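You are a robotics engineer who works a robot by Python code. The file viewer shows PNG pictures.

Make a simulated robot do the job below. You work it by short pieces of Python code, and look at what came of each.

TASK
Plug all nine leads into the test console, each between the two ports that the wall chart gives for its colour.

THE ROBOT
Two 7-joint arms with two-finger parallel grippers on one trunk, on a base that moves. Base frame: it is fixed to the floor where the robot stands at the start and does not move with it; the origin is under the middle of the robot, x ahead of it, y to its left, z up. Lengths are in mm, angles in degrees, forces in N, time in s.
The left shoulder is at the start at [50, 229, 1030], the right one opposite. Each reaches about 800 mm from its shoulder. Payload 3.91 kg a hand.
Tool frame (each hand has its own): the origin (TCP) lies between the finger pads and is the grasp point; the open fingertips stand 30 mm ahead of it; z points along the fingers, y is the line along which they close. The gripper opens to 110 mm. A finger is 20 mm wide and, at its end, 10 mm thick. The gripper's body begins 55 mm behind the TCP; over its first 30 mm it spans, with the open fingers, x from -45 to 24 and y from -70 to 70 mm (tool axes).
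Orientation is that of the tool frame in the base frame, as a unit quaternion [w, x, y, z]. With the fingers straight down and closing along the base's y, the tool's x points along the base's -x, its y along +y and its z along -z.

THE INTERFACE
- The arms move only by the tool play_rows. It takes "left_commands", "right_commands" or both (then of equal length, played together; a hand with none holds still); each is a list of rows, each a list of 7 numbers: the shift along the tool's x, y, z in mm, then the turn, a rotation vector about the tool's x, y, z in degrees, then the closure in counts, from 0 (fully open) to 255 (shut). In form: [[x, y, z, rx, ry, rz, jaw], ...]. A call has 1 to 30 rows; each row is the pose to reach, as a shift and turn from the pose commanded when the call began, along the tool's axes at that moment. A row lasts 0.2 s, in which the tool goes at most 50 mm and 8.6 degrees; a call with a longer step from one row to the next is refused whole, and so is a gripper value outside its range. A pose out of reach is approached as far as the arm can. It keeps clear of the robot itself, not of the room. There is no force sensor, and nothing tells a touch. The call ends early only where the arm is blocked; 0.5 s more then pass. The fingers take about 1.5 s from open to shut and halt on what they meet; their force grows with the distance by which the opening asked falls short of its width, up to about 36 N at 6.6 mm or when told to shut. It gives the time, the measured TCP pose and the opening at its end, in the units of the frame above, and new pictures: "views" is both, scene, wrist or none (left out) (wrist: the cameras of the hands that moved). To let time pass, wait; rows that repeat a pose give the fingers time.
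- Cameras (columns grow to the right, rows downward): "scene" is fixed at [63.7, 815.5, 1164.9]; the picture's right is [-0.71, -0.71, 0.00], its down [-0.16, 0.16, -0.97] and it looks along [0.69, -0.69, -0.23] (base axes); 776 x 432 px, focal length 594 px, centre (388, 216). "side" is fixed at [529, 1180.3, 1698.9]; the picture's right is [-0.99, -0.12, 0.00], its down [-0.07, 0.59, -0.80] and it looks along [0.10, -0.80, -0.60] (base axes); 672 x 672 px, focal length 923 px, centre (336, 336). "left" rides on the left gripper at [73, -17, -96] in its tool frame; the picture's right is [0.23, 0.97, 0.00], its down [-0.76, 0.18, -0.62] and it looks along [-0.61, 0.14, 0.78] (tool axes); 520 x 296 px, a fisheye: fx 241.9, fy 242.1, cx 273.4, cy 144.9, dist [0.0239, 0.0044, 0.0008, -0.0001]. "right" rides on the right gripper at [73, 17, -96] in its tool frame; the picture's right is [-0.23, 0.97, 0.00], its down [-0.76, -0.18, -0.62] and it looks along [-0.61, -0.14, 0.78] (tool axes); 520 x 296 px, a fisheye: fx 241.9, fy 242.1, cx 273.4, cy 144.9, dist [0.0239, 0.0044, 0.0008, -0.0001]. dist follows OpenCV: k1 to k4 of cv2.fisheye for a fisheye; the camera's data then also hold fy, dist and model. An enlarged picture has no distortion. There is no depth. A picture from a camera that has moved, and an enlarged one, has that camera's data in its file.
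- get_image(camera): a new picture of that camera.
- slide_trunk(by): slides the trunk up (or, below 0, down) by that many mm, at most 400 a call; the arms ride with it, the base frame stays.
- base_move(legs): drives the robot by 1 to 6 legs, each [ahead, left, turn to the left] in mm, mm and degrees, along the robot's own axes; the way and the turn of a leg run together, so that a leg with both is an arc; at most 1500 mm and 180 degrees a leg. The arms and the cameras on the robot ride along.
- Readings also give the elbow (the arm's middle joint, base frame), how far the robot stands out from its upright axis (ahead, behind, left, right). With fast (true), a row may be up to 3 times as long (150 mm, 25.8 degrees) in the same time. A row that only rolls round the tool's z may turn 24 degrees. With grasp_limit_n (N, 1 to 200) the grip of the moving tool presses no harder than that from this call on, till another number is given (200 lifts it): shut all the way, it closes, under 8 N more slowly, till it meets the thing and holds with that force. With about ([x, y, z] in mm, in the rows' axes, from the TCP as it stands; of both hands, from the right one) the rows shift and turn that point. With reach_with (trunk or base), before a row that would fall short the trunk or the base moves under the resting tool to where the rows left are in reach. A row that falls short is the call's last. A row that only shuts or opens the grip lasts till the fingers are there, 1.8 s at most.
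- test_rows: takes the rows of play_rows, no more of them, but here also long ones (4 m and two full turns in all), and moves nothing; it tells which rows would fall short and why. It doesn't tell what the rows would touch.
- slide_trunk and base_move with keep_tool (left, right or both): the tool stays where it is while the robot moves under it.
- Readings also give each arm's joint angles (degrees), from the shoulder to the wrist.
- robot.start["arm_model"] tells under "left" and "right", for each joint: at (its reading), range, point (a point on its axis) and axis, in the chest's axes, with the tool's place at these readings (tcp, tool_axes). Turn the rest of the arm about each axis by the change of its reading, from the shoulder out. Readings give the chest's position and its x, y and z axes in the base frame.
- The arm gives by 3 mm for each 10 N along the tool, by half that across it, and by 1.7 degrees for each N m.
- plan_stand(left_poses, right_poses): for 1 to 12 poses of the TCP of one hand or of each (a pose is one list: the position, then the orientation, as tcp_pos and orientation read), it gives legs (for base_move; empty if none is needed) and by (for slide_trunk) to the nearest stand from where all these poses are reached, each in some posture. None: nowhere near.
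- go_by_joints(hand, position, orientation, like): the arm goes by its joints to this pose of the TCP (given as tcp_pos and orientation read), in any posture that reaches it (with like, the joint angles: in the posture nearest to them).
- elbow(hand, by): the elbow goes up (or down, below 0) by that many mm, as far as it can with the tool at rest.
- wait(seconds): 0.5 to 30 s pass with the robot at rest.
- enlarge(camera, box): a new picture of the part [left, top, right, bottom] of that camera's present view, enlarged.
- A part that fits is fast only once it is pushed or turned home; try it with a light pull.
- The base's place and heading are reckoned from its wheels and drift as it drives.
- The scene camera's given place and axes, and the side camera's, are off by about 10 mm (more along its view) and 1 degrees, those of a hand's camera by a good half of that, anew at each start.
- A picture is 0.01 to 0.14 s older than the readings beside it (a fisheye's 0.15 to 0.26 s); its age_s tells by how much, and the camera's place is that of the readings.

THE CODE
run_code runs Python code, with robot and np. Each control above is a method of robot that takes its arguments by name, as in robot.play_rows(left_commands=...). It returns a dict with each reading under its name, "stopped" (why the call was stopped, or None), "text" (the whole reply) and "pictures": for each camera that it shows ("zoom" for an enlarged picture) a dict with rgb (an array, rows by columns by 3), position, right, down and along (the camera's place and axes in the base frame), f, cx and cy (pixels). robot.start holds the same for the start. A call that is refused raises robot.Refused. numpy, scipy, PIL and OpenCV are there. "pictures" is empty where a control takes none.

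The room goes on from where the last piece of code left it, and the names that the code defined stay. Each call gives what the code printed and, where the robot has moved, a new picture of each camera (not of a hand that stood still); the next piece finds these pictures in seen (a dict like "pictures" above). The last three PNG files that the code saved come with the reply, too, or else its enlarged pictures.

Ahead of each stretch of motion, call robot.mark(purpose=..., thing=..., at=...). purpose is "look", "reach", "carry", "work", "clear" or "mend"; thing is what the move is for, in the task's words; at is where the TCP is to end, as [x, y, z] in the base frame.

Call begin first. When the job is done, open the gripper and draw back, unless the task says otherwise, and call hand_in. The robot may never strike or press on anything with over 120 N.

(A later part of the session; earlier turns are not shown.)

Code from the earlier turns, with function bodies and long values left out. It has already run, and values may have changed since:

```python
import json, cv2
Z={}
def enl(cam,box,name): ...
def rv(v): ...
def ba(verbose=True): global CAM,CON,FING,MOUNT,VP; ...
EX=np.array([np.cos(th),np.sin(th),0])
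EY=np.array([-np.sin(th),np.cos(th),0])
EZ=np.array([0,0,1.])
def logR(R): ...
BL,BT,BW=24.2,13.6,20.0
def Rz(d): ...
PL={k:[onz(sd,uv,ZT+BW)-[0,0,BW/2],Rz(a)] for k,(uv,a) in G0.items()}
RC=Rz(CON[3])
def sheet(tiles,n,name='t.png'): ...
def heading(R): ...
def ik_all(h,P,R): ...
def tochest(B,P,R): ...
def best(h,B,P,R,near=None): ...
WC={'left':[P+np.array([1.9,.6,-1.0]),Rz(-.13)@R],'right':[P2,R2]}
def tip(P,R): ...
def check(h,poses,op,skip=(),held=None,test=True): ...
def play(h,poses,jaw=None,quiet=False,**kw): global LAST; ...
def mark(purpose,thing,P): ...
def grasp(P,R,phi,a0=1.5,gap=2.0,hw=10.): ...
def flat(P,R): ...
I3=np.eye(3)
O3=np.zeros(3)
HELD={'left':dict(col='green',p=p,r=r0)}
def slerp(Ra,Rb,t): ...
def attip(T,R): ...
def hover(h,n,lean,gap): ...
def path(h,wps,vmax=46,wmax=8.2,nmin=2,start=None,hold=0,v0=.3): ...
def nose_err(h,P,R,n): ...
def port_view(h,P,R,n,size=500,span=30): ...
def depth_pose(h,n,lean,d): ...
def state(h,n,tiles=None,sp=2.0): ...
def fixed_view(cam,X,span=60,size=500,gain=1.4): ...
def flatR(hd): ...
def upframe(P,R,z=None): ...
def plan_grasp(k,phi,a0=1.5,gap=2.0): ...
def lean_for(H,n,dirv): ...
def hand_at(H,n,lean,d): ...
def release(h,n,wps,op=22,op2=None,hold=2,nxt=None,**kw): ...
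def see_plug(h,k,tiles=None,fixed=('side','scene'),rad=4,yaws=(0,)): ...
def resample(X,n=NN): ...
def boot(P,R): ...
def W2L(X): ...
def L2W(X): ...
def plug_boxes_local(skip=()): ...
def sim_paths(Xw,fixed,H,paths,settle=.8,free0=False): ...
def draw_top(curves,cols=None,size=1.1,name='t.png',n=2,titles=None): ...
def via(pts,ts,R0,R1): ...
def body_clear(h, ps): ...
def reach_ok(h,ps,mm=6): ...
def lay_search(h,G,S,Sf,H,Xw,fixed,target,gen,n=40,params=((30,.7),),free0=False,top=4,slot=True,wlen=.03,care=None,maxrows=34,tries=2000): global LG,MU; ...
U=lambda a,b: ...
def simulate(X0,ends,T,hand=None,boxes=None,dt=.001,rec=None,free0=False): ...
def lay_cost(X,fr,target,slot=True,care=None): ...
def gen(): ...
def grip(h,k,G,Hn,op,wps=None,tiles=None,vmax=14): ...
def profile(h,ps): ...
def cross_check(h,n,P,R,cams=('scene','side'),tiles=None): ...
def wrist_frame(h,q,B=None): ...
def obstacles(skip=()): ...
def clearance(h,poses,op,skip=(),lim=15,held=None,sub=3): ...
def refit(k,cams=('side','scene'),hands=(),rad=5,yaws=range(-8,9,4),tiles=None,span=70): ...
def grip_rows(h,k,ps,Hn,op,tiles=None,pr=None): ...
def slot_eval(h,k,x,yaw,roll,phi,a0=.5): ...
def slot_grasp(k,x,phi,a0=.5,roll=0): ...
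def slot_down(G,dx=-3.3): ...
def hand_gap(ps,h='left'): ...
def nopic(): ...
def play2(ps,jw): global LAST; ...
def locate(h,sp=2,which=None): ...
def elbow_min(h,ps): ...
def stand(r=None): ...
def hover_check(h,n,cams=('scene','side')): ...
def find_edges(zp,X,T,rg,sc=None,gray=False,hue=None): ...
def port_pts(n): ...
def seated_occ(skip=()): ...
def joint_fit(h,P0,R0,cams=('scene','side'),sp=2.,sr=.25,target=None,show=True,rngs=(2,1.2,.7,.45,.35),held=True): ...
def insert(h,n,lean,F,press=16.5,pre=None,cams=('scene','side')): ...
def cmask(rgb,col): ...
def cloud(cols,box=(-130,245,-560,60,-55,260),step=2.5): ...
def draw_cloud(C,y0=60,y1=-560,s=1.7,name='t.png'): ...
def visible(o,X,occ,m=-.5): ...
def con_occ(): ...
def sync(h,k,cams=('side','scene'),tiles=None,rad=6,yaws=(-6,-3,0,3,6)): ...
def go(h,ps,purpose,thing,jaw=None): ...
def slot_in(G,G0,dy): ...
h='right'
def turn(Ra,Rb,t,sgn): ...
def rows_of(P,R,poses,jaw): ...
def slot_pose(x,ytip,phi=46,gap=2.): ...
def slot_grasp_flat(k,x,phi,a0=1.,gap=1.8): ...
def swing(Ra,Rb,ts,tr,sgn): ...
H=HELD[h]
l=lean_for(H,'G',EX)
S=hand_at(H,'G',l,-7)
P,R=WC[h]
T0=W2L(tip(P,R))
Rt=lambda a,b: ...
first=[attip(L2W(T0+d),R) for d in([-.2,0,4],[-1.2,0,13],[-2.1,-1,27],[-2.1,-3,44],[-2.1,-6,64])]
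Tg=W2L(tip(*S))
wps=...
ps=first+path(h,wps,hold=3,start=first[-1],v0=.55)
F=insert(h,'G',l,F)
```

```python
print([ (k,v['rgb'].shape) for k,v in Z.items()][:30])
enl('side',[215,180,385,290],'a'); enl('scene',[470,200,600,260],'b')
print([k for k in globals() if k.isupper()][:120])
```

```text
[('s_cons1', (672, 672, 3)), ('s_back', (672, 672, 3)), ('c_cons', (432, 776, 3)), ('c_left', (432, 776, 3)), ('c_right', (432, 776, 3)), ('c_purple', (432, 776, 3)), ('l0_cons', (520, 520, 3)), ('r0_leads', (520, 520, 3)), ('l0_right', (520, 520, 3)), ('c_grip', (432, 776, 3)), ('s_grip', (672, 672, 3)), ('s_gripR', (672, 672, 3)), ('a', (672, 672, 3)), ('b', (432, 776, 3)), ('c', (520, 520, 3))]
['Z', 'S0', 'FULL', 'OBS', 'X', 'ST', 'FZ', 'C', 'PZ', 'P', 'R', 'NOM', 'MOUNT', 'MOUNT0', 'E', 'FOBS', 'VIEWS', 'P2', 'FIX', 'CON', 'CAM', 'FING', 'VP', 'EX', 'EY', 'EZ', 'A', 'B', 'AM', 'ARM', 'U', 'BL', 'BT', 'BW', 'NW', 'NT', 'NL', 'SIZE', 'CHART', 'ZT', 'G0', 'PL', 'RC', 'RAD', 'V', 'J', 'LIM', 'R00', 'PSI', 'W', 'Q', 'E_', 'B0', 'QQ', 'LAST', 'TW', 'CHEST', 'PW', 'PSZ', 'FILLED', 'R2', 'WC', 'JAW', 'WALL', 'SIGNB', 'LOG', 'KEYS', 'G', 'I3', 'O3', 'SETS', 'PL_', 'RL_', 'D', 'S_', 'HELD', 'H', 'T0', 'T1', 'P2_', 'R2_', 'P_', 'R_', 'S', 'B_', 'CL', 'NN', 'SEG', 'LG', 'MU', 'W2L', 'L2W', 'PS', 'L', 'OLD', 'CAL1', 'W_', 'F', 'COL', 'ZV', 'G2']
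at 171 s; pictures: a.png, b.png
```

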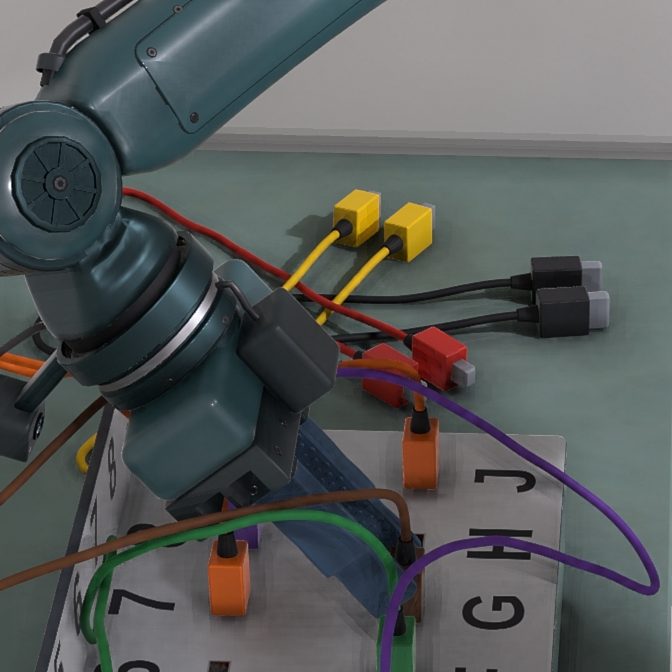

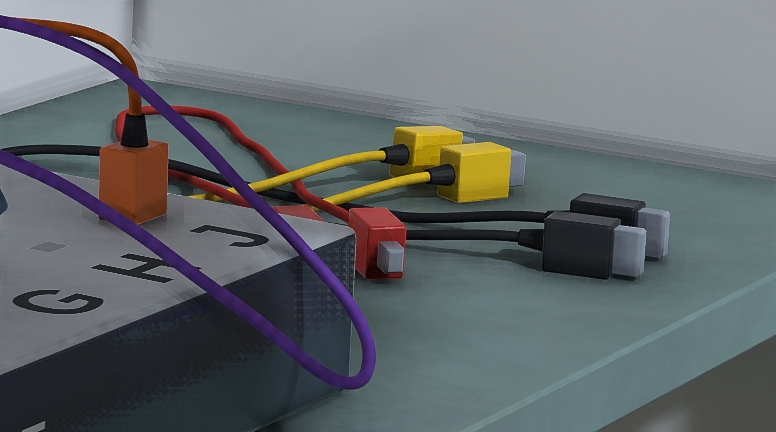

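```python
B=stand()
def nomH(phi,isflat=False):
    g0=grasp(O3,I3,phi,1.5,2.,7. if isflat else 10.)
    return dict(col='red',p=-g0[1].T@g0[0],r=g0[1].T@(rv([90,0,0]) if isflat else I3),w=BW if isflat else BT,phi=phi)
def bestall(h,B,P,R):
    p,r=tochest(B,P,R); Q,E,m=ik_all(h,p,r); out=[]
    if len(Q)==0: return 'none'
    Ew=E@Rz(B[2]).T+[B[0],B[1],B[3]]; L=Ew-CON[:3]; ok=(L@EX<170)&(L@EY>-710)&((Ew[:,2]>980)|(L@EX<-200))
    for k in (Q[:,5]<0,Q[:,5]>=0):
        k=k&ok
        if k.any(): i=np.where(k,m,-1).argmax(); out.append('%d %s'%(m[i],np.round(Q[i]).astype(int)))
        else: out.append('-')
    return ' | '.join(out)
for n in 'D46CB1':
    for nm,dv,fl in (('right',-EY,0),('left',EY,0),('front',-EX,1),('back',EX,1)):
        if nm=='back' and n in '461': continue
        Hx=nomH(48,fl); Sx=hand_at(Hx,n,lean_for(Hx,n,dv),10); print(n,nm,bestall('right',B,*Sx),'body %.0f'%body_clear('right',[Sx]))
for k in ('red1','red2','black1','black2','yellow1','yellow2'):
    g,_=plan_grasp(k,46); print(k,bestall('right',B,*g))
```

```text
D right 36 [  84   38 -110  108  100  -30  -32] | 31 [  28   23  -39  108 -115   81  140] body 196
D left 1 [  91  -20 -123   63  100 -102  170] | 5 [  86  -17 -115   63  -90  108   -9] body 183
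D front 24 [  90    5 -120  119   38  -87  127] | 23 [  93    4 -123  119 -140   85  -50] body 44
D back 18 [  87   -4 -121   48  140  -95 -137] | 18 [  87   -4 -121   48  -40   95   43] body 237
4 right 53 [ 70  34 -89  91 102 -46 -45] | 40 [  80   33 -103   91  -67   38  131] body 266
4 left 1 [  76  -21 -101   39   67 -113  151] | 1 [  76  -21 -101   39 -113  113  -29] body 253
4 front 32 [  84   12 -112  108   35  -82  111] | 23 [  92    8 -121  108 -140   76  -61] body 114
6 right 50 [ 69  47 -88  93 111 -50 -59] | 50 [ 73  47 -93  93 -65  48 120] body 272
6 left 12 [  98  -10 -135   67  103  -92  160] | 16 [  93   -6 -125   67  -87   98  -19] body 260
6 front 23 [  90   28 -121  120   30  -74  112] | 16 [  99   22 -131  120 -147   69  -58] body 120
C right 39 [  81   30 -106  104   92  -32  -22] | 28 [  26   11  -36  104 -124   86  140] body 192
C left none body 183
C front 22 [  84   -1 -114  111   38  -91  122] | 22 [  84   -1 -114  111 -142   91  -58] body 40
C back 10 [  78  -12 -103   34  122 -104 -133] | 10 [  78  -12 -103   34  -58  104   47] body 234
B right 44 [ 75  22 -99  99  85 -37 -16] | 24 [  26    2  -37   99 -132   87  140] body 189
B left none body 180
B front 17 [  72   -5 -104  102   31  -98  111] | 16 [  75   -6 -106  102 -146   96  -66] body 37
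B back none body 231
1 right 32 [ 72  10 -91  76  95 -44 -33] | 30 [  84    8 -109   76  -65   32  142] body 256
1 left none body 254
1 front 11 [ 61 -11 -89  80  19 -92  90] | 11 [  69  -12  -97   80 -151   89  -83] body 104
red1 17 [  78   46 -125   39  142  -97   25] | 17 [  78   46 -125   39  -38   97 -155]
red2 12 [  78   39 -131   31  148 -100   22] | 12 [  78   39 -131   31  -32  100 -158]
black1 25 [  77    3  116   52 -135  -89  -52] | 26 [ 79   4 119  52  41  87 129]
black2 19 [  82   -3  122   62 -141  -82  -52] | 21 [ 83  -2 126  62  35  81 130]
yellow1 27 [  82   48 -119   63   68  -86  -42] | 27 [  82   48 -119   63 -112   86  138]
yellow2 24 [  81   50 -119   69   68  -90  -35] | 24 [  81   50 -119   69 -112   90  145]
at 171 s; pictures: none, as the robot has not moved
```

```python
tiles=[]
for k in ('red1','black1','black2','yellow1','yellow2'): refit(k,tiles=tiles,rad=3,yaws=(-3,0,3))
sheet(tiles,5)
for k in ('red1','red2','black1','black2','yellow1','yellow2'):
    print(k,[ (phi,round(best('right',B,*plan_grasp(k,phi)[0])[0])) for phi in (36,40,44,48)],np.round(best('right',B,*plan_grasp(k,42)[0])[1]), round(elbow_min('right',[plan_grasp(k,42)[0]])))
for phi in (38,40,42,44):
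    Hx=nomH(phi)
    for n in 'D46CB1':
        Sx=hand_at(Hx,n,lean_for(Hx,n,-EY),12); print(phi,n,clearance('right',[Sx],22,lim=12))
```

```text
red1 [ 728.9  -282.6   828.99] [   4.27 -566.17  -44.9 ] moved [-0.01  0.26  0.06] hd 139.2 zrow [-0.03 -0.02  1.  ] score 0.83 rms 0.13 n 209
black1 [ 681.89 -362.81  828.37] [ -47.88 -643.14  -45.52] moved [-0.24  0.41  0.01] hd -169.9 zrow [0.01 0.01 1.  ] score 0.82 rms 0.14 n 126
black2 [ 675.9  -333.46  828.44] [ -51.94 -613.46  -45.45] moved [ 0.01 -0.2  -0.05] hd -166.3 zrow [-0.    0.01  1.  ] score 0.86 rms 0.15 n 189
yellow1 [ 787.36 -413.28  829.17] [  54.07 -700.39  -44.72] moved [-0.06 -0.17  0.04] hd -108.4 zrow [-0.09 -0.    1.  ] score 0.83 rms 0.15 n 159
yellow2 [ 759.76 -402.67  828.63] [  27.22 -688.    -45.26] moved [-0.15  0.14  0.06] hd -112.5 zrow [-0.02 -0.01  1.  ] score 0.91 rms 0.12 n 184
red1 [(36, 29), (40, 25), (44, 21), (48, 16)] [  80.   51. -121.   48.  136.  -92.   30.] -346
red2 [(36, 28), (40, 23), (44, 19), (48, 6)] [  80.   44. -123.   41.  138.  -94.   28.] -321
black1 [(36, 22), (40, 20), (44, 18), (48, 15)] [  83.   52. -124.   58.  106.  -97.   -4.] -351
black2 [(36, 23), (40, 21), (44, 19), (48, 16)] [  84.   53. -123.   67.  104.  -96.    1.] -356
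yellow1 [(36, 34), (40, 32), (44, 31), (48, 28)] [  82.   53. -116.   66.   70.  -83.  -45.] -350
yellow2 [(36, 29), (40, 28), (44, 27), (48, 23)] [  81.   53. -115.   72.   67.  -89.  -37.] -353
38 D {('finger', 'console'): (0.6, 0), ('finger', 'plugE'): (4.0, 0), ('cam', 'console'): (10.9, 0)}
38 4 {('finger', 'console'): (0.6, 0), ('rail', 'sign'): (-2.2, 0), ('cam', 'console'): (10.9, 0), ('cam', 'plug7'): (-0.7, 0)}
38 6 {('finger', 'console'): (0.6, 0), ('finger', 'plug7'): (4.0, 0), ('rail', 'sign'): (-2.2, 0), ('cam', 'console'): (10.9, 0), ('cam', 'plug9'): (-0.7, 0)}
38 C {('finger', 'console'): (0.6, 0), ('cam', 'console'): (10.9, 0), ('cam', 'plugF'): (-0.7, 0)}
38 B {('finger', 'console'): (0.6, 0), ('cam', 'console'): (10.9, 0), ('cam', 'plugE'): (-0.7, 0)}
38 1 {('finger', 'console'): (0.6, 0), ('rail', 'sign'): (-2.2, 0), ('cam', 'console'): (10.9, 0)}
40 D {('finger', 'console'): (0.8, 0), ('finger', 'plugE'): (4.0, 0)}
40 4 {('finger', 'console'): (0.8, 0), ('rail', 'sign'): (-2.2, 0), ('cam', 'plug7'): (0.5, 0)}
40 6 {('finger', 'console'): (0.8, 0), ('finger', 'plug7'): (4.0, 0), ('rail', 'sign'): (-2.2, 0), ('cam', 'plug9'): (0.5, 0)}
40 C {('finger', 'console'): (0.8, 0), ('cam', 'plugF'): (0.5, 0)}
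40 B {('finger', 'console'): (0.8, 0), ('cam', 'plugE'): (0.5, 0)}
40 1 {('finger', 'console'): (0.8, 0), ('rail', 'sign'): (-2.2, 0)}
42 D {('finger', 'console'): (1.1, 0), ('finger', 'plugE'): (4.0, 0)}
42 4 {('finger', 'console'): (1.1, 0), ('rail', 'sign'): (-1.7, 0), ('cam', 'plug7'): (1.7, 0)}
42 6 {('finger', 'console'): (1.1, 0), ('finger', 'plug7'): (4.0, 0), ('rail', 'sign'): (-1.7, 0), ('cam', 'plug9'): (1.7, 0)}
42 C {('finger', 'console'): (1.1, 0), ('cam', 'plugF'): (1.7, 0)}
42 B {('finger', 'console'): (1.1, 0), ('cam', 'plugE'): (1.7, 0)}
42 1 {('finger', 'console'): (1.1, 0), ('rail', 'sign'): (-1.7, 0)}
44 D {('finger', 'console'): (1.3, 0), ('finger', 'plugE'): (4.0, 0)}
44 4 {('finger', 'console'): (1.3, 0), ('rail', 'sign'): (1.0, 0), ('cam', 'plug7'): (1.7, 0)}
44 6 {('finger', 'console'): (1.3, 0), ('finger', 'plug7'): (4.0, 0), ('rail', 'sign'): (1.0, 0), ('cam', 'plug9'): (1.7, 0)}
44 C {('finger', 'console'): (1.3, 0), ('cam', 'plugF'): (1.7, 0)}
44 B {('finger', 'console'): (1.3, 0), ('cam', 'plugE'): (1.7, 0)}
44 1 {('finger', 'console'): (1.3, 0), ('rail', 'sign'): (1.0, 0)}
at 171 s; pictures: t.png
```

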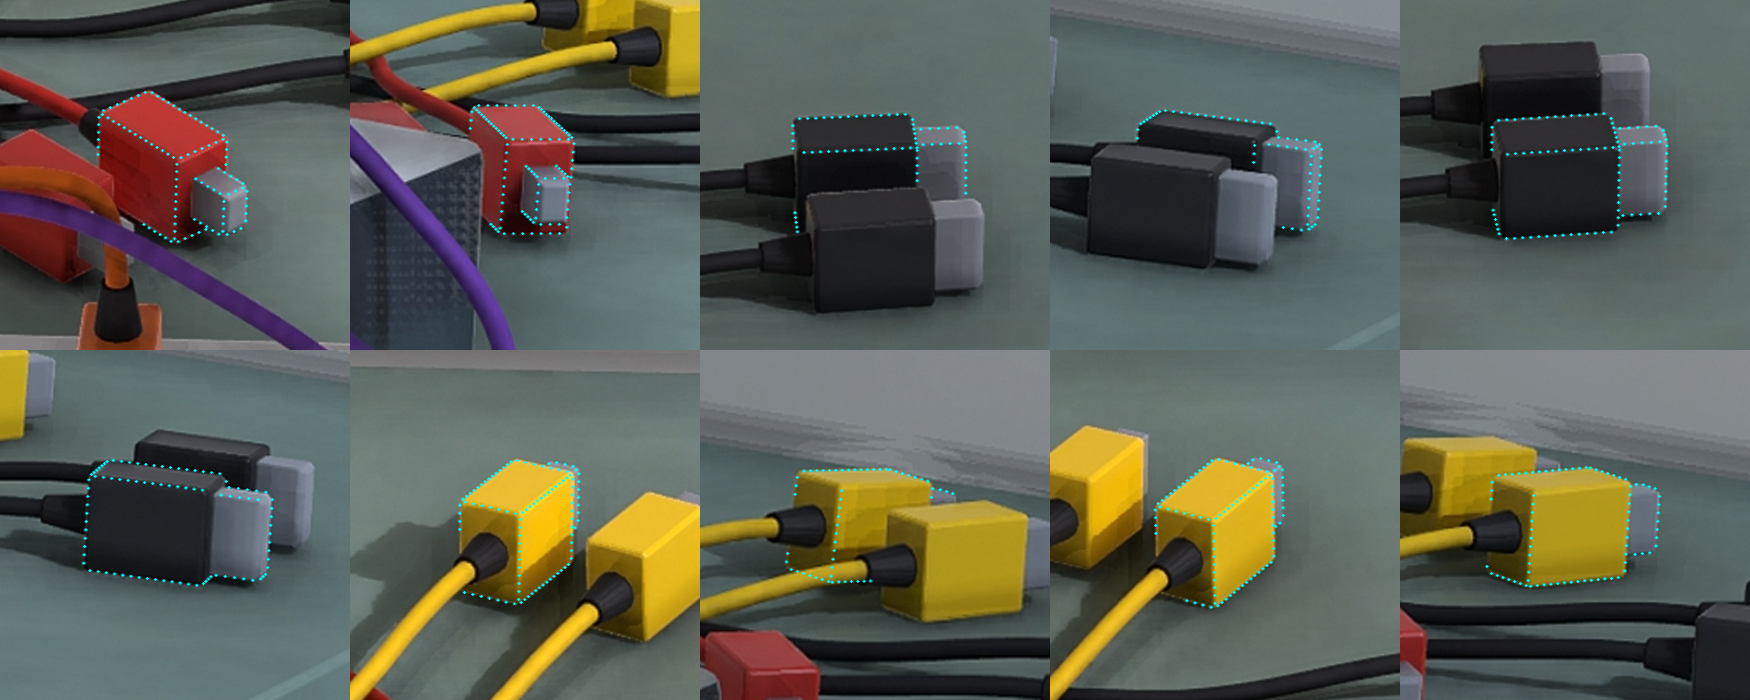

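```python
k='red2'; PL[k]=list(flat(*PL[k])); G,Hn=plan_grasp(k,42); pre=(G[0]+EZ*20-G[1][:,2]*8,G[1])
P,R=WC[h]; Ts=W2L(tip(P,R)); Rt=lambda a,b:swing(R,G[1],a,b,1); print(np.degrees(logR(Rt(1,0).T@Rt(1,.5)))*2,W2L(tip(*pre)))
wps=[attip(L2W(Ts+[17,0,24]),R),attip(L2W([28,-297,78]),R),attip(L2W([28,-320,128]),Rt(.15,.12)),attip(L2W([28,-385,148]),Rt(.45,.42)),attip(L2W([30,-460,122]),Rt(.75,.72)),attip(L2W([32,-525,55]),Rt(.96,.95)),pre]
ps=path(h,wps,hold=3); check(h,ps,28,skip=('G',),test=True); profile(h,ps[::3]); print(elbow_min(h,ps))
print(clearance(h,[G],18,skip=(k,)))
```

```text
[ -0.    -0.   212.52] [  28.96 -552.49  -20.95]
35 rows; ik: min margin 6, max step 8, end [  82   44 -124   39  140  -99   27], none at []
  clear: {('finger', 'red1'): (8.4, 31), ('finger', 'red2'): (10.6, 34)}
  test: every row is in reach
21/256 16/272 16/273 16/275 16/276 15/280 15/287 14/296 14/309 15/324 17/337 17/338
-340.85171324602385
{('finger', 'table'): (2.0, 0), ('finger', 'red1'): (0.5, 0), ('finger', 'red1n'): (9.4, 0)}
at 171 s; pictures: scene, side
```

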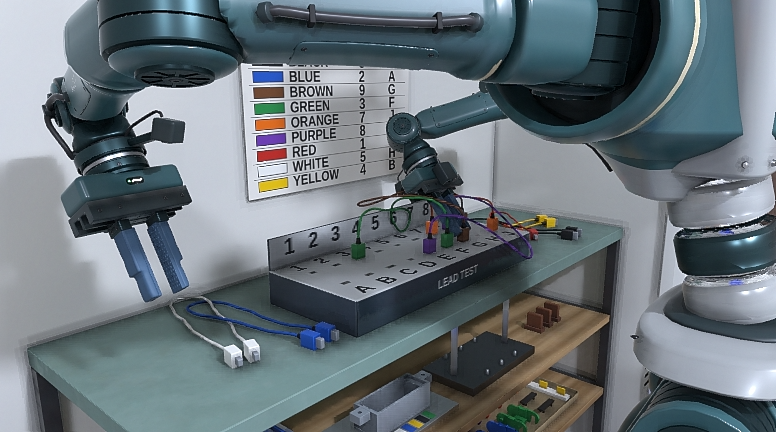

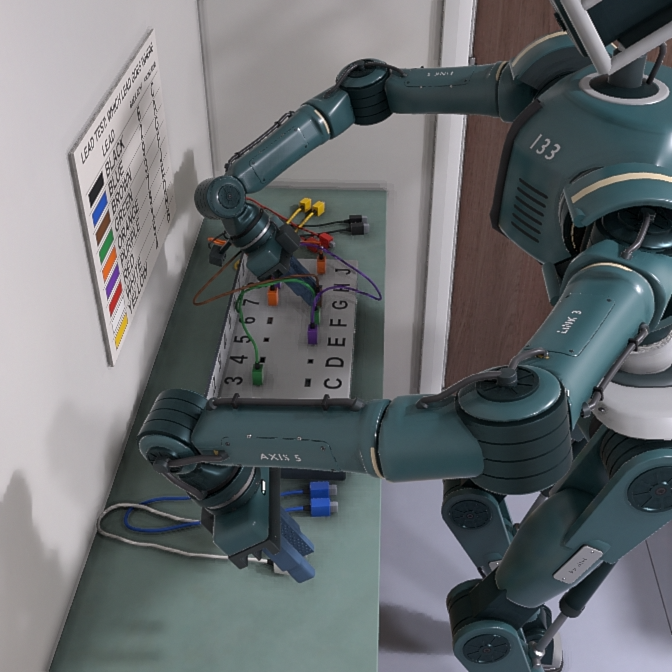

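```python
release(h,'G',wps,op=28,op2=20,hold=3,nxt=('reach','red lead',G[0]))
tiles=[]; sync(h,'red1',tiles=tiles,rad=4,yaws=(-3,0,3)); p,r=see_plug(h,'red2',tiles,rad=4,yaws=(-6,-3,0,3,6)); print(W2L(p),heading(r),r[2])
sheet([cv2.resize(t,(400,400)) for t in tiles],3); enl('side',[190,170,400,380],'a')
```

```text
t 175.5 read-cmd [-2.16 -1.1  -0.46] [ 0.26 -0.23 -0.26] open 19.9 q [ 104   45 -116   73  134 -104  -29] elb [ 599 -310 1240] chest z 1190.9
t 179.0 read-cmd [-3.01 -0.81  0.15] [ 0.36  0.1  -0.11] open 19.9 q [  81   45 -121   40  138  -99   28] elb [ 600 -312 1148] chest z 1193.6
red1 [ 728.92 -282.63  829.  ] [   4.29 -566.2   -44.89] moved [ 0.02 -0.03  0.  ] hd 139.3 zrow [-0.03 -0.02  1.  ] score 0.84 rms 0.13 n 210
red1 seen-known [ 2.24 -0.98 -0.19] yaw 1.1 score 0.84 rms 0.10 n 51
red2 seen-known [-0.64  0.47 -0.11] yaw -0.5 score 0.98 rms 0.13 n 36
[  25.47 -549.42  -45.7 ] 141.7670869068319 [-0.  0.  1.]
at 179 s; pictures: scene, right, side, t.png, a.png
```

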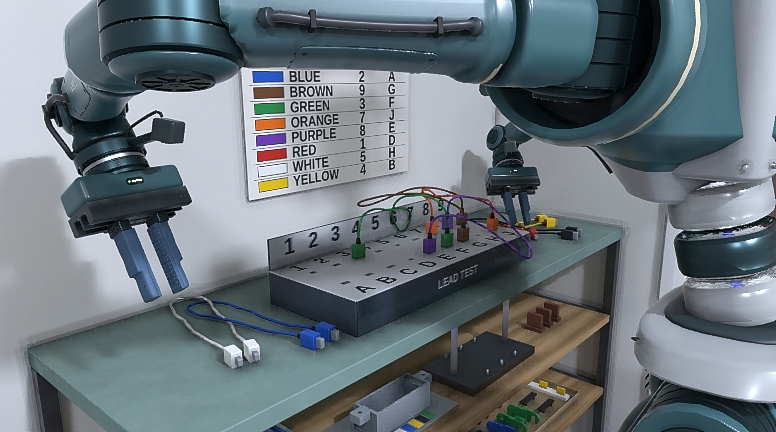

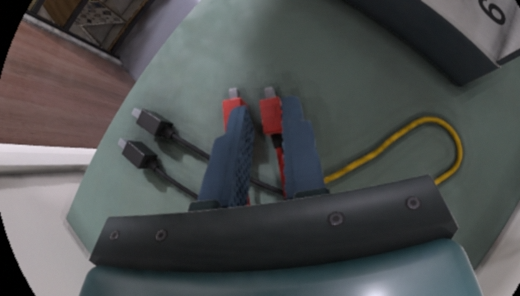

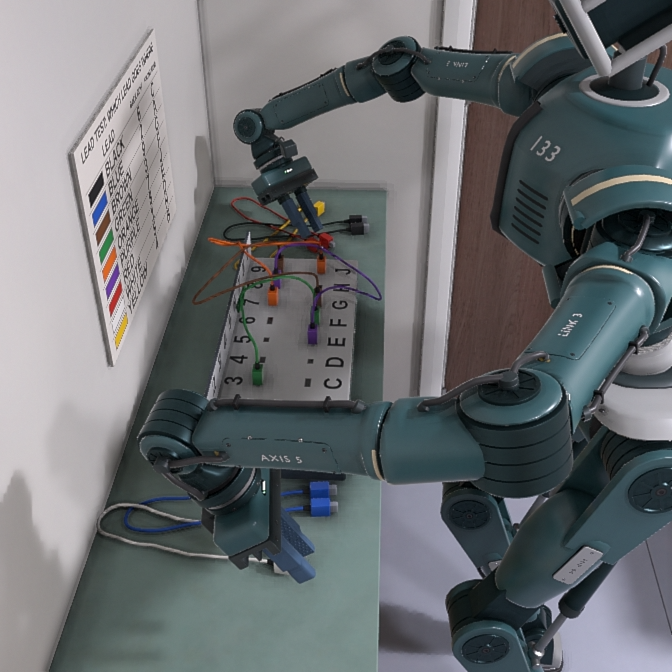

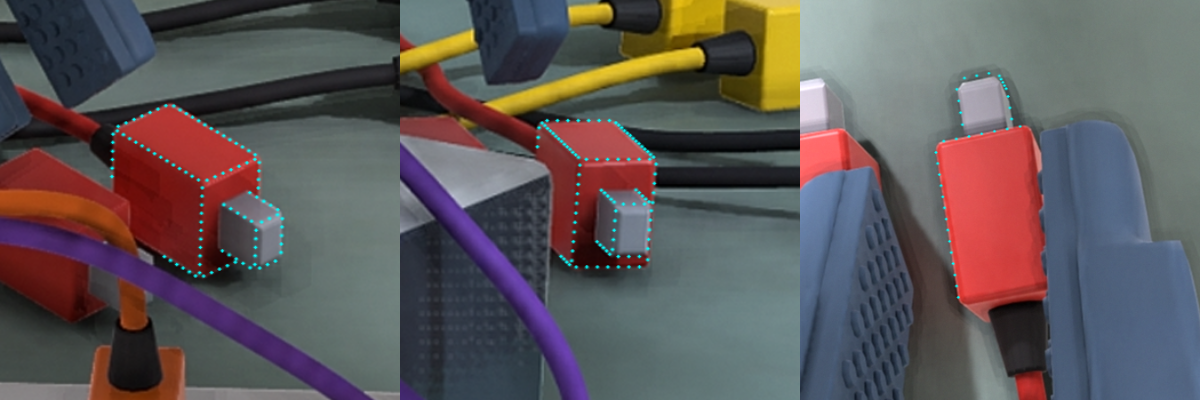

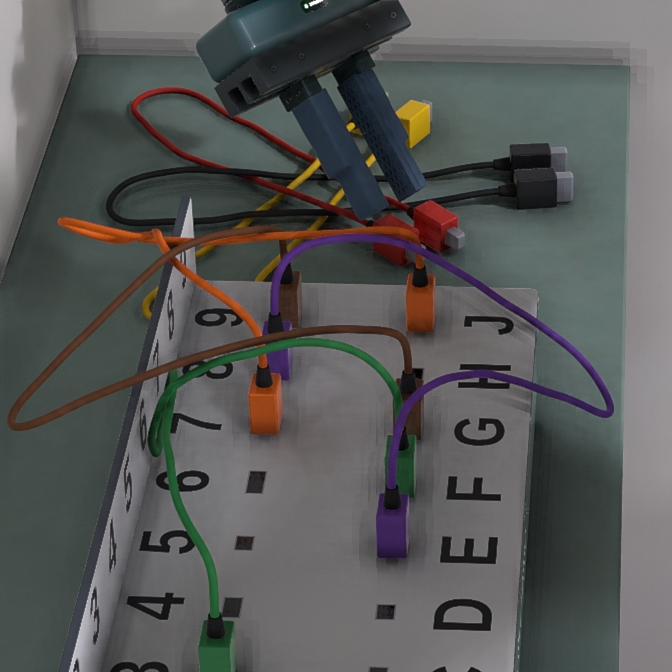

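```python
PL['red2']=[p+EZ*.3,r]; G,Hn=plan_grasp('red2',42,a0=1.5,gap=1.8)
aw=G[1][:,1]*np.sign(G[1][:,1]@(PL['red2'][0]-PL['red1'][0])); G=(G[0]+aw*1.3,G[1])
wps=[(G[0]+EZ*14-G[1][:,2]*2,G[1]),(G[0]+EZ*6,G[1])]
print(clearance(h,path(h,wps+[G],vmax=10),20))
tiles=[]; grip(h,'red2',G,Hn,20,wps=wps,tiles=tiles,vmax=10); sheet(tiles,1)
```

```text
{('finger', 'red1'): (0.8, 5), ('finger', 'red2'): (1.7, 5), ('finger', 'table'): (2.0, 5), ('finger', 'red2n'): (6.3, 5), ('finger', 'red1n'): (8.7, 5)}
t 180.8 read-cmd [-0.25 -2.1   0.73] [ 0.12 -0.16 -0.18] open 12.6 q [  78   44 -120   38  138  -97   27] elb [ 599 -306 1133] chest z 1193.6
in hand: off [ 0.32  0.09 -0.03] [0.04 0.48 0.08] sd [0.19 0.1  0.5  0.28 0.67 0.26] rms 0.13 n 33
at 181 s; pictures: scene, right, side, t.png
```

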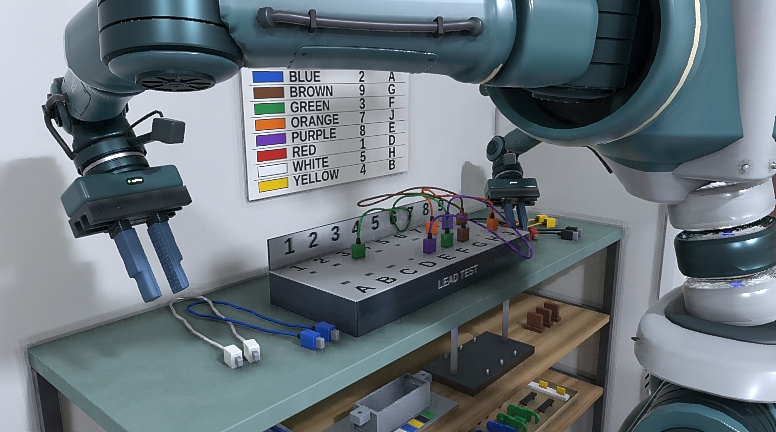

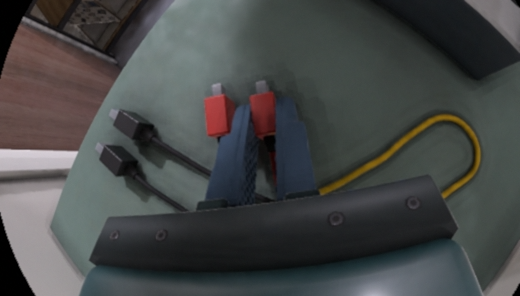

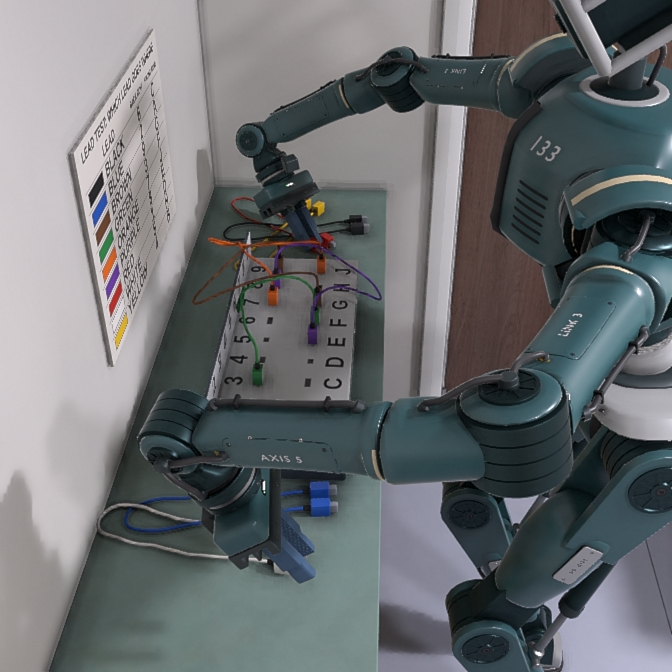

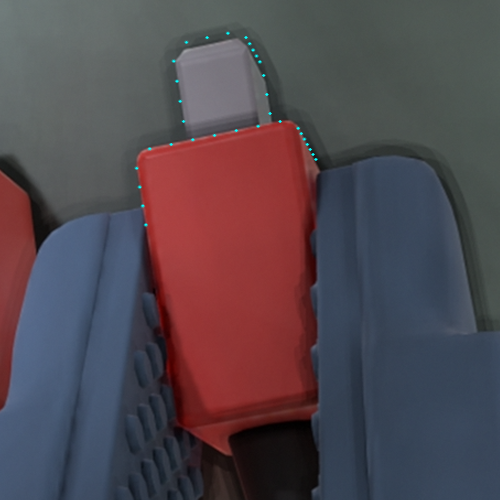

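```python
H=HELD[h]; l=lean_for(H,'D',-EY); S=hand_at(H,'D',l,-7); P,R=WC[h]; T0=W2L(tip(P,R)); Tg=W2L(tip(*S)); print(T0,Tg)
for sg in (1,-1):
    Rt=lambda a,b:swing(R,S[1],a,b,sg); print(sg,np.degrees(logR(Rt(1,0).T@Rt(1,.5)))*2)
    wps=[attip(L2W(T0+[3,-2,22]),R),attip(L2W([50,-552,40]),Rt(.3,0)),attip(L2W([85,-525,115]),Rt(.7,.05)),attip(L2W([92,-450,165]),Rt(1,.2)),attip(L2W([65,-340,175]),Rt(1,.5)),attip(L2W([25,-225,160]),Rt(1,.8)),attip(L2W([3,-155,115]),Rt(1,.98)),attip(L2W(Tg+[0,2,35]),S[1]),S]
    ps=path(h,wps,hold=3); check(h,ps,13,held=(H['p'],H['r']),test=True); profile(h,ps[::3]); print(elbow_min(h,ps))
```

```text
[  25.22 -547.46  -46.91] [  -0.09 -145.97   27.81]
1 [ -0.     0.   215.22]
37 rows; ik: min margin 0, max step 181, end [ 102   31 -133  108  -26   13  105], none at []
  clear: {('finger', 'red1'): (4.9, 0), ('plug', 'table'): (13.4, 0), ('plug', 'red1'): (13.3, 0), ('cam', 'plugG'): (9.2, 36), ('plug', 'console'): (7.0, 33), ('finger', 'plugE'): (12.2, 33)}
  test: right hand would fall short: row 16, 17, 18, 19, 20, 21, 22, 23, 24, 25, 26, 27, 28, 29, 30 (row 16: joint 5, 7 at its end (1 is at the shoulder); short by 26.0 mm and 14.0 degrees; another posture of the arm reaches the last pose; with reach_with the robot looks for a place from which the rows are in reach)
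18/335 18/367 25/361 32/333 28/309 10/287 27/266 38/248 33/229 30/212 32/197 35/197 35/197
-388.0554033253219
-1 [  -0.     -0.   -144.78]
29 rows; ik: min margin 16, max step 9, end [ 60  42 -80 108  91 -45 -36], none at []
  clear: {('finger', 'red1'): (4.9, 0), ('plug', 'table'): (13.3, 0), ('plug', 'red1'): (13.3, 0), ('cam', 'plugG'): (9.2, 28), ('plug', 'console'): (7.0, 25), ('finger', 'plugE'): (12.2, 25)}
  test: every row is in reach
18/335 18/367 28/325 34/281 39/252 39/232 33/226 30/201 35/197 35/197
-385.33532784532775
at 181 s; pictures: scene, side
```

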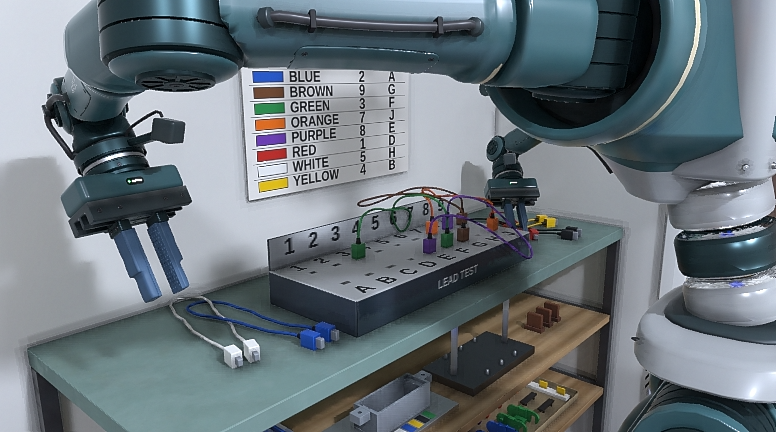

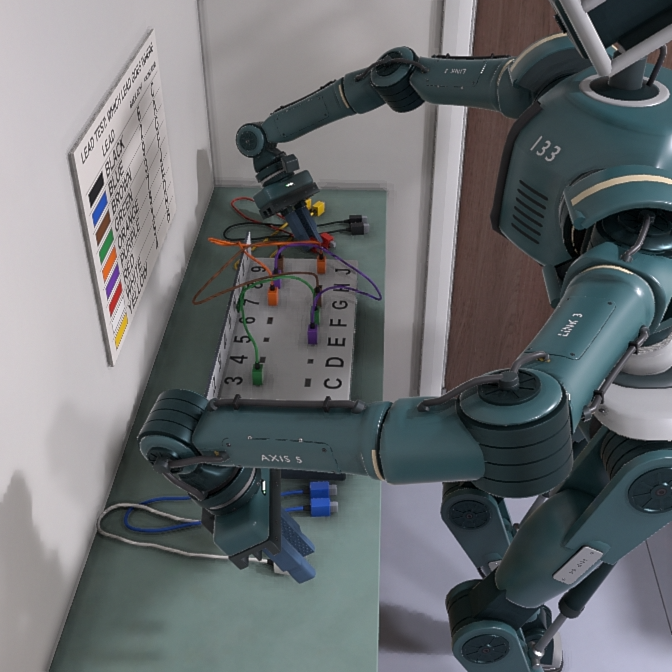

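```python
ps1=path(h,wps[:4]+[attip(L2W([80,-395,174]),Rt(1,.34))],vmax=40)
mark('carry','red lead',S[0]); play(h,ps1)
enl('side',[190,150,400,360],'a'); enl('scene',[400,120,620,270],'b')
```

```text
t 183.8 read-cmd [-0.53 -1.56 -0.23] [ 0.11  0.04 -0.01] open 12.6 q [  98   65 -100   88  140  -72   19] elb [ 527 -384 1212] chest z 1193.8
at 184 s; pictures: scene, right, side, a.png, b.png
```

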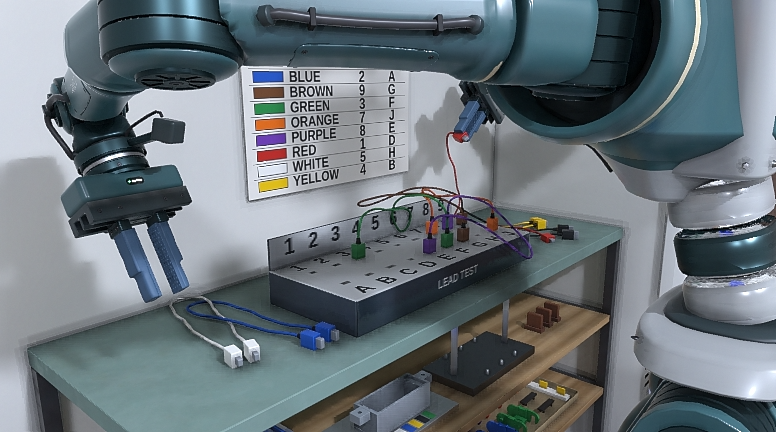

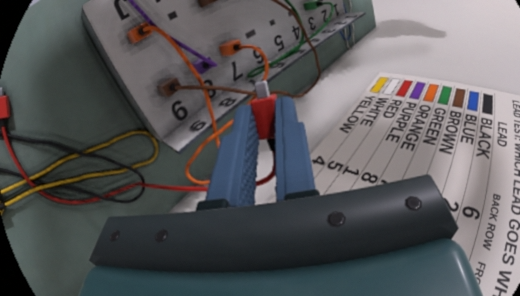

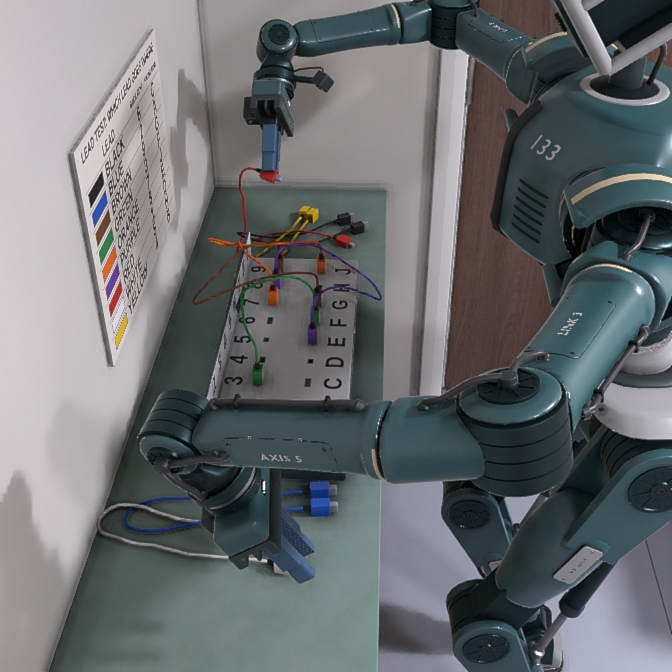

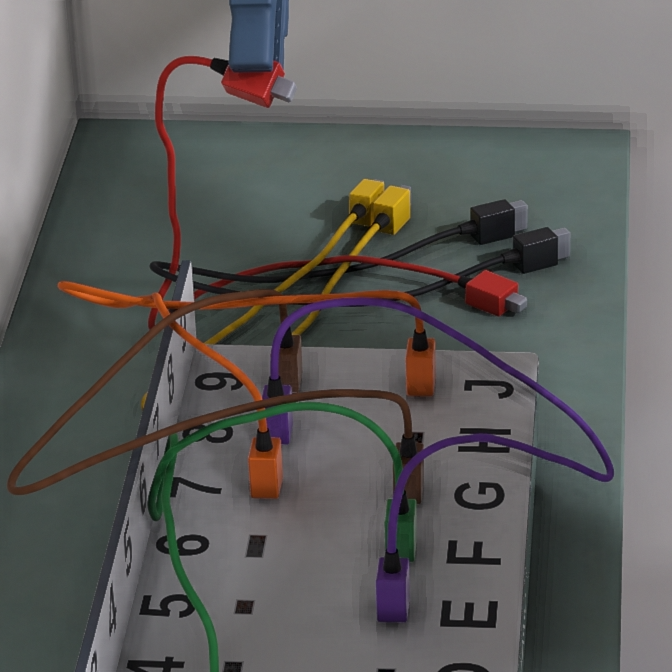

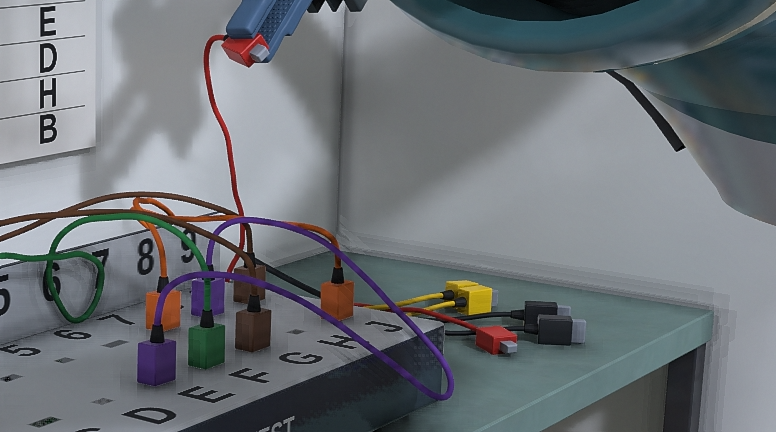

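```python
wps2=[attip(L2W([48,-368,208]),Rt(1,.48)),attip(L2W([22,-305,222]),Rt(1,.66)),attip(L2W([8,-235,200]),Rt(1,.84))]
ps2=path(h,wps2,vmax=32); check(h,ps2,13,held=(H['p'],H['r']),test=False); profile(h,ps2[::2])
go(h,ps2,'carry','red lead')
enl('side',[190,150,400,360],'a'); enl('scene',[380,110,620,270],'b')
```

```text
12 rows; ik: min margin 25, max step 5, end [ 87  58 -80 115 120 -58 -17], none at []
  clear: {}
35/268 35/248 37/229 35/217 30/215 29/210
t 186.8 read-cmd [ 0.89 -2.06  0.06] [ 0.35 -0.22 -0.13] open 12.6 q [ 96  59 -92 114 125 -53 -21] elb [ 554 -363 1214] chest z 1196.0
at 187 s; pictures: scene, right, side, a.png, b.png
```

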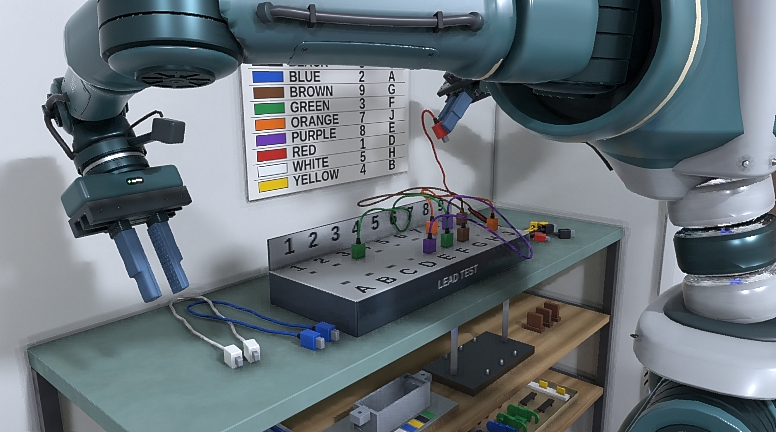

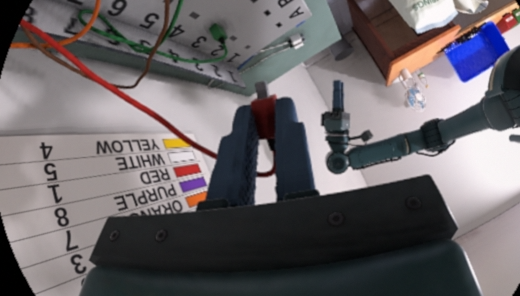

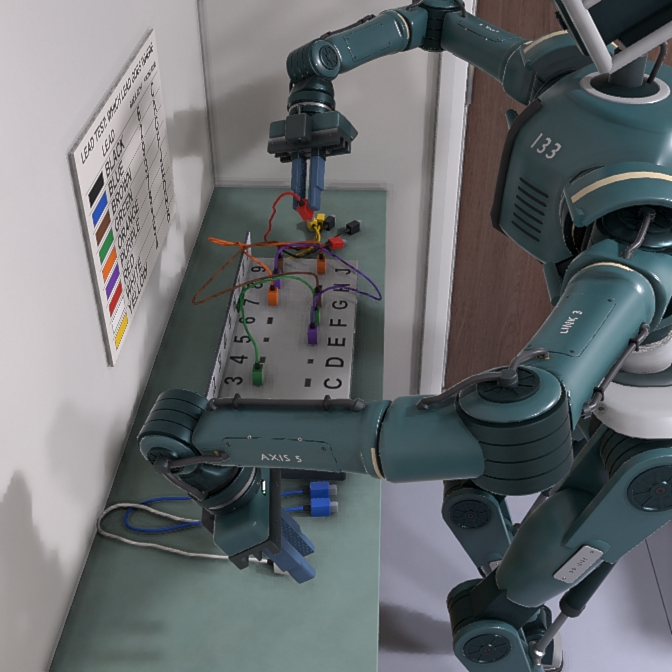

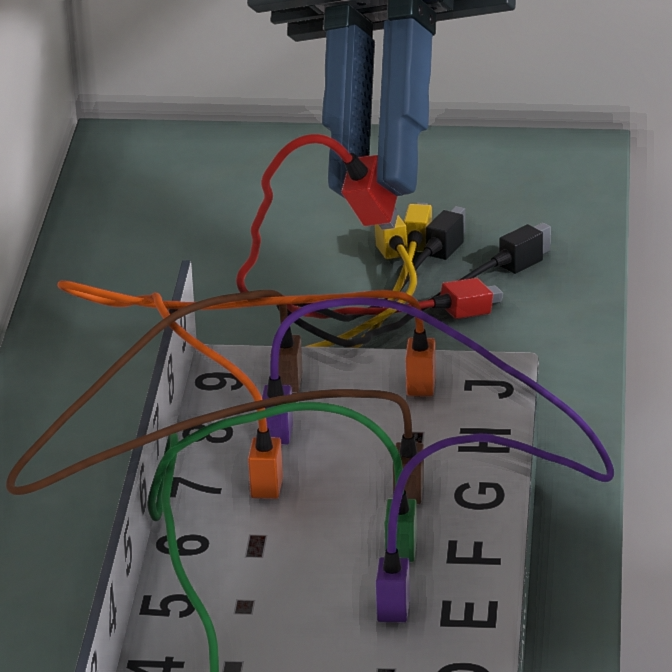

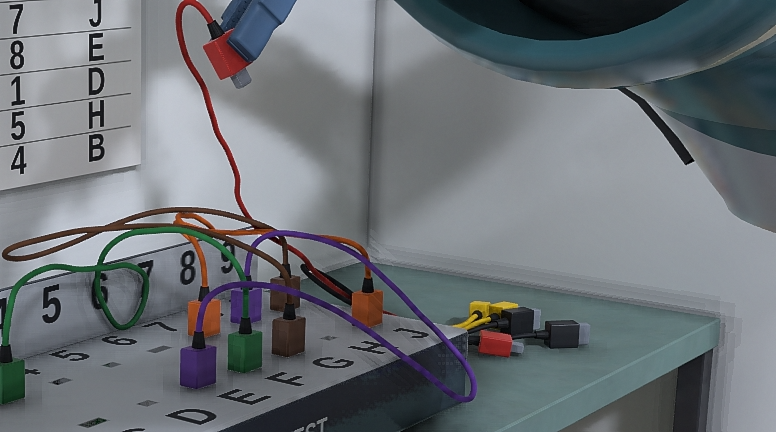

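```python
wps3=[attip(L2W([2,-172,150]),Rt(1,.96)),attip(L2W([0,-146,95]),S[1]),attip(L2W(Tg+[0,2,25]),S[1]),S]
ps3=path(h,wps3,vmax=32,hold=3); check(h,ps3,13,held=(H['p'],H['r']),test=False)
go(h,ps3,'carry','red lead')
F=joint_fit(h,*WC[h],target='D',rngs=(3,2,1.2,.7,.45,.35))
enl('side',[190,170,400,380],'a'); enl('scene',[360,140,600,290],'b')
```

```text
13 rows; ik: min margin 29, max step 6, end [ 68  42 -91 108  96 -38 -37], none at []
  clear: {('plug', 'console'): (7.0, 9), ('finger', 'plugE'): (12.2, 9), ('cam', 'plugG'): (9.2, 12)}
t 189.9 read-cmd [ 0.52 -0.79 -0.05] [ 0.07 -0.24 -0.12] open 12.6 q [  79   42 -104  108  104  -30  -39] elb [ 612 -297 1143] chest z 1195.8
blobs 456 0.02 edges 1:7/0.04 2:14/0.07 3:2/0.14 C:4/0.13 D:1/0.17 E:3/0.09 hand:16/0.13 scene:30/0.19 side:45/0.13
hand-cmd [ 0.05 -0.25 -0.23] [ 0.12 -0.24 -0.07] slip [ 1.24  0.22 -1.   -0.07 -1.13 -0.06]
NOSE [0.44 0.38 5.57] sd [0.08 0.19 0.09]
at 190 s; pictures: scene, right, side, t.png, a.png, b.png
```

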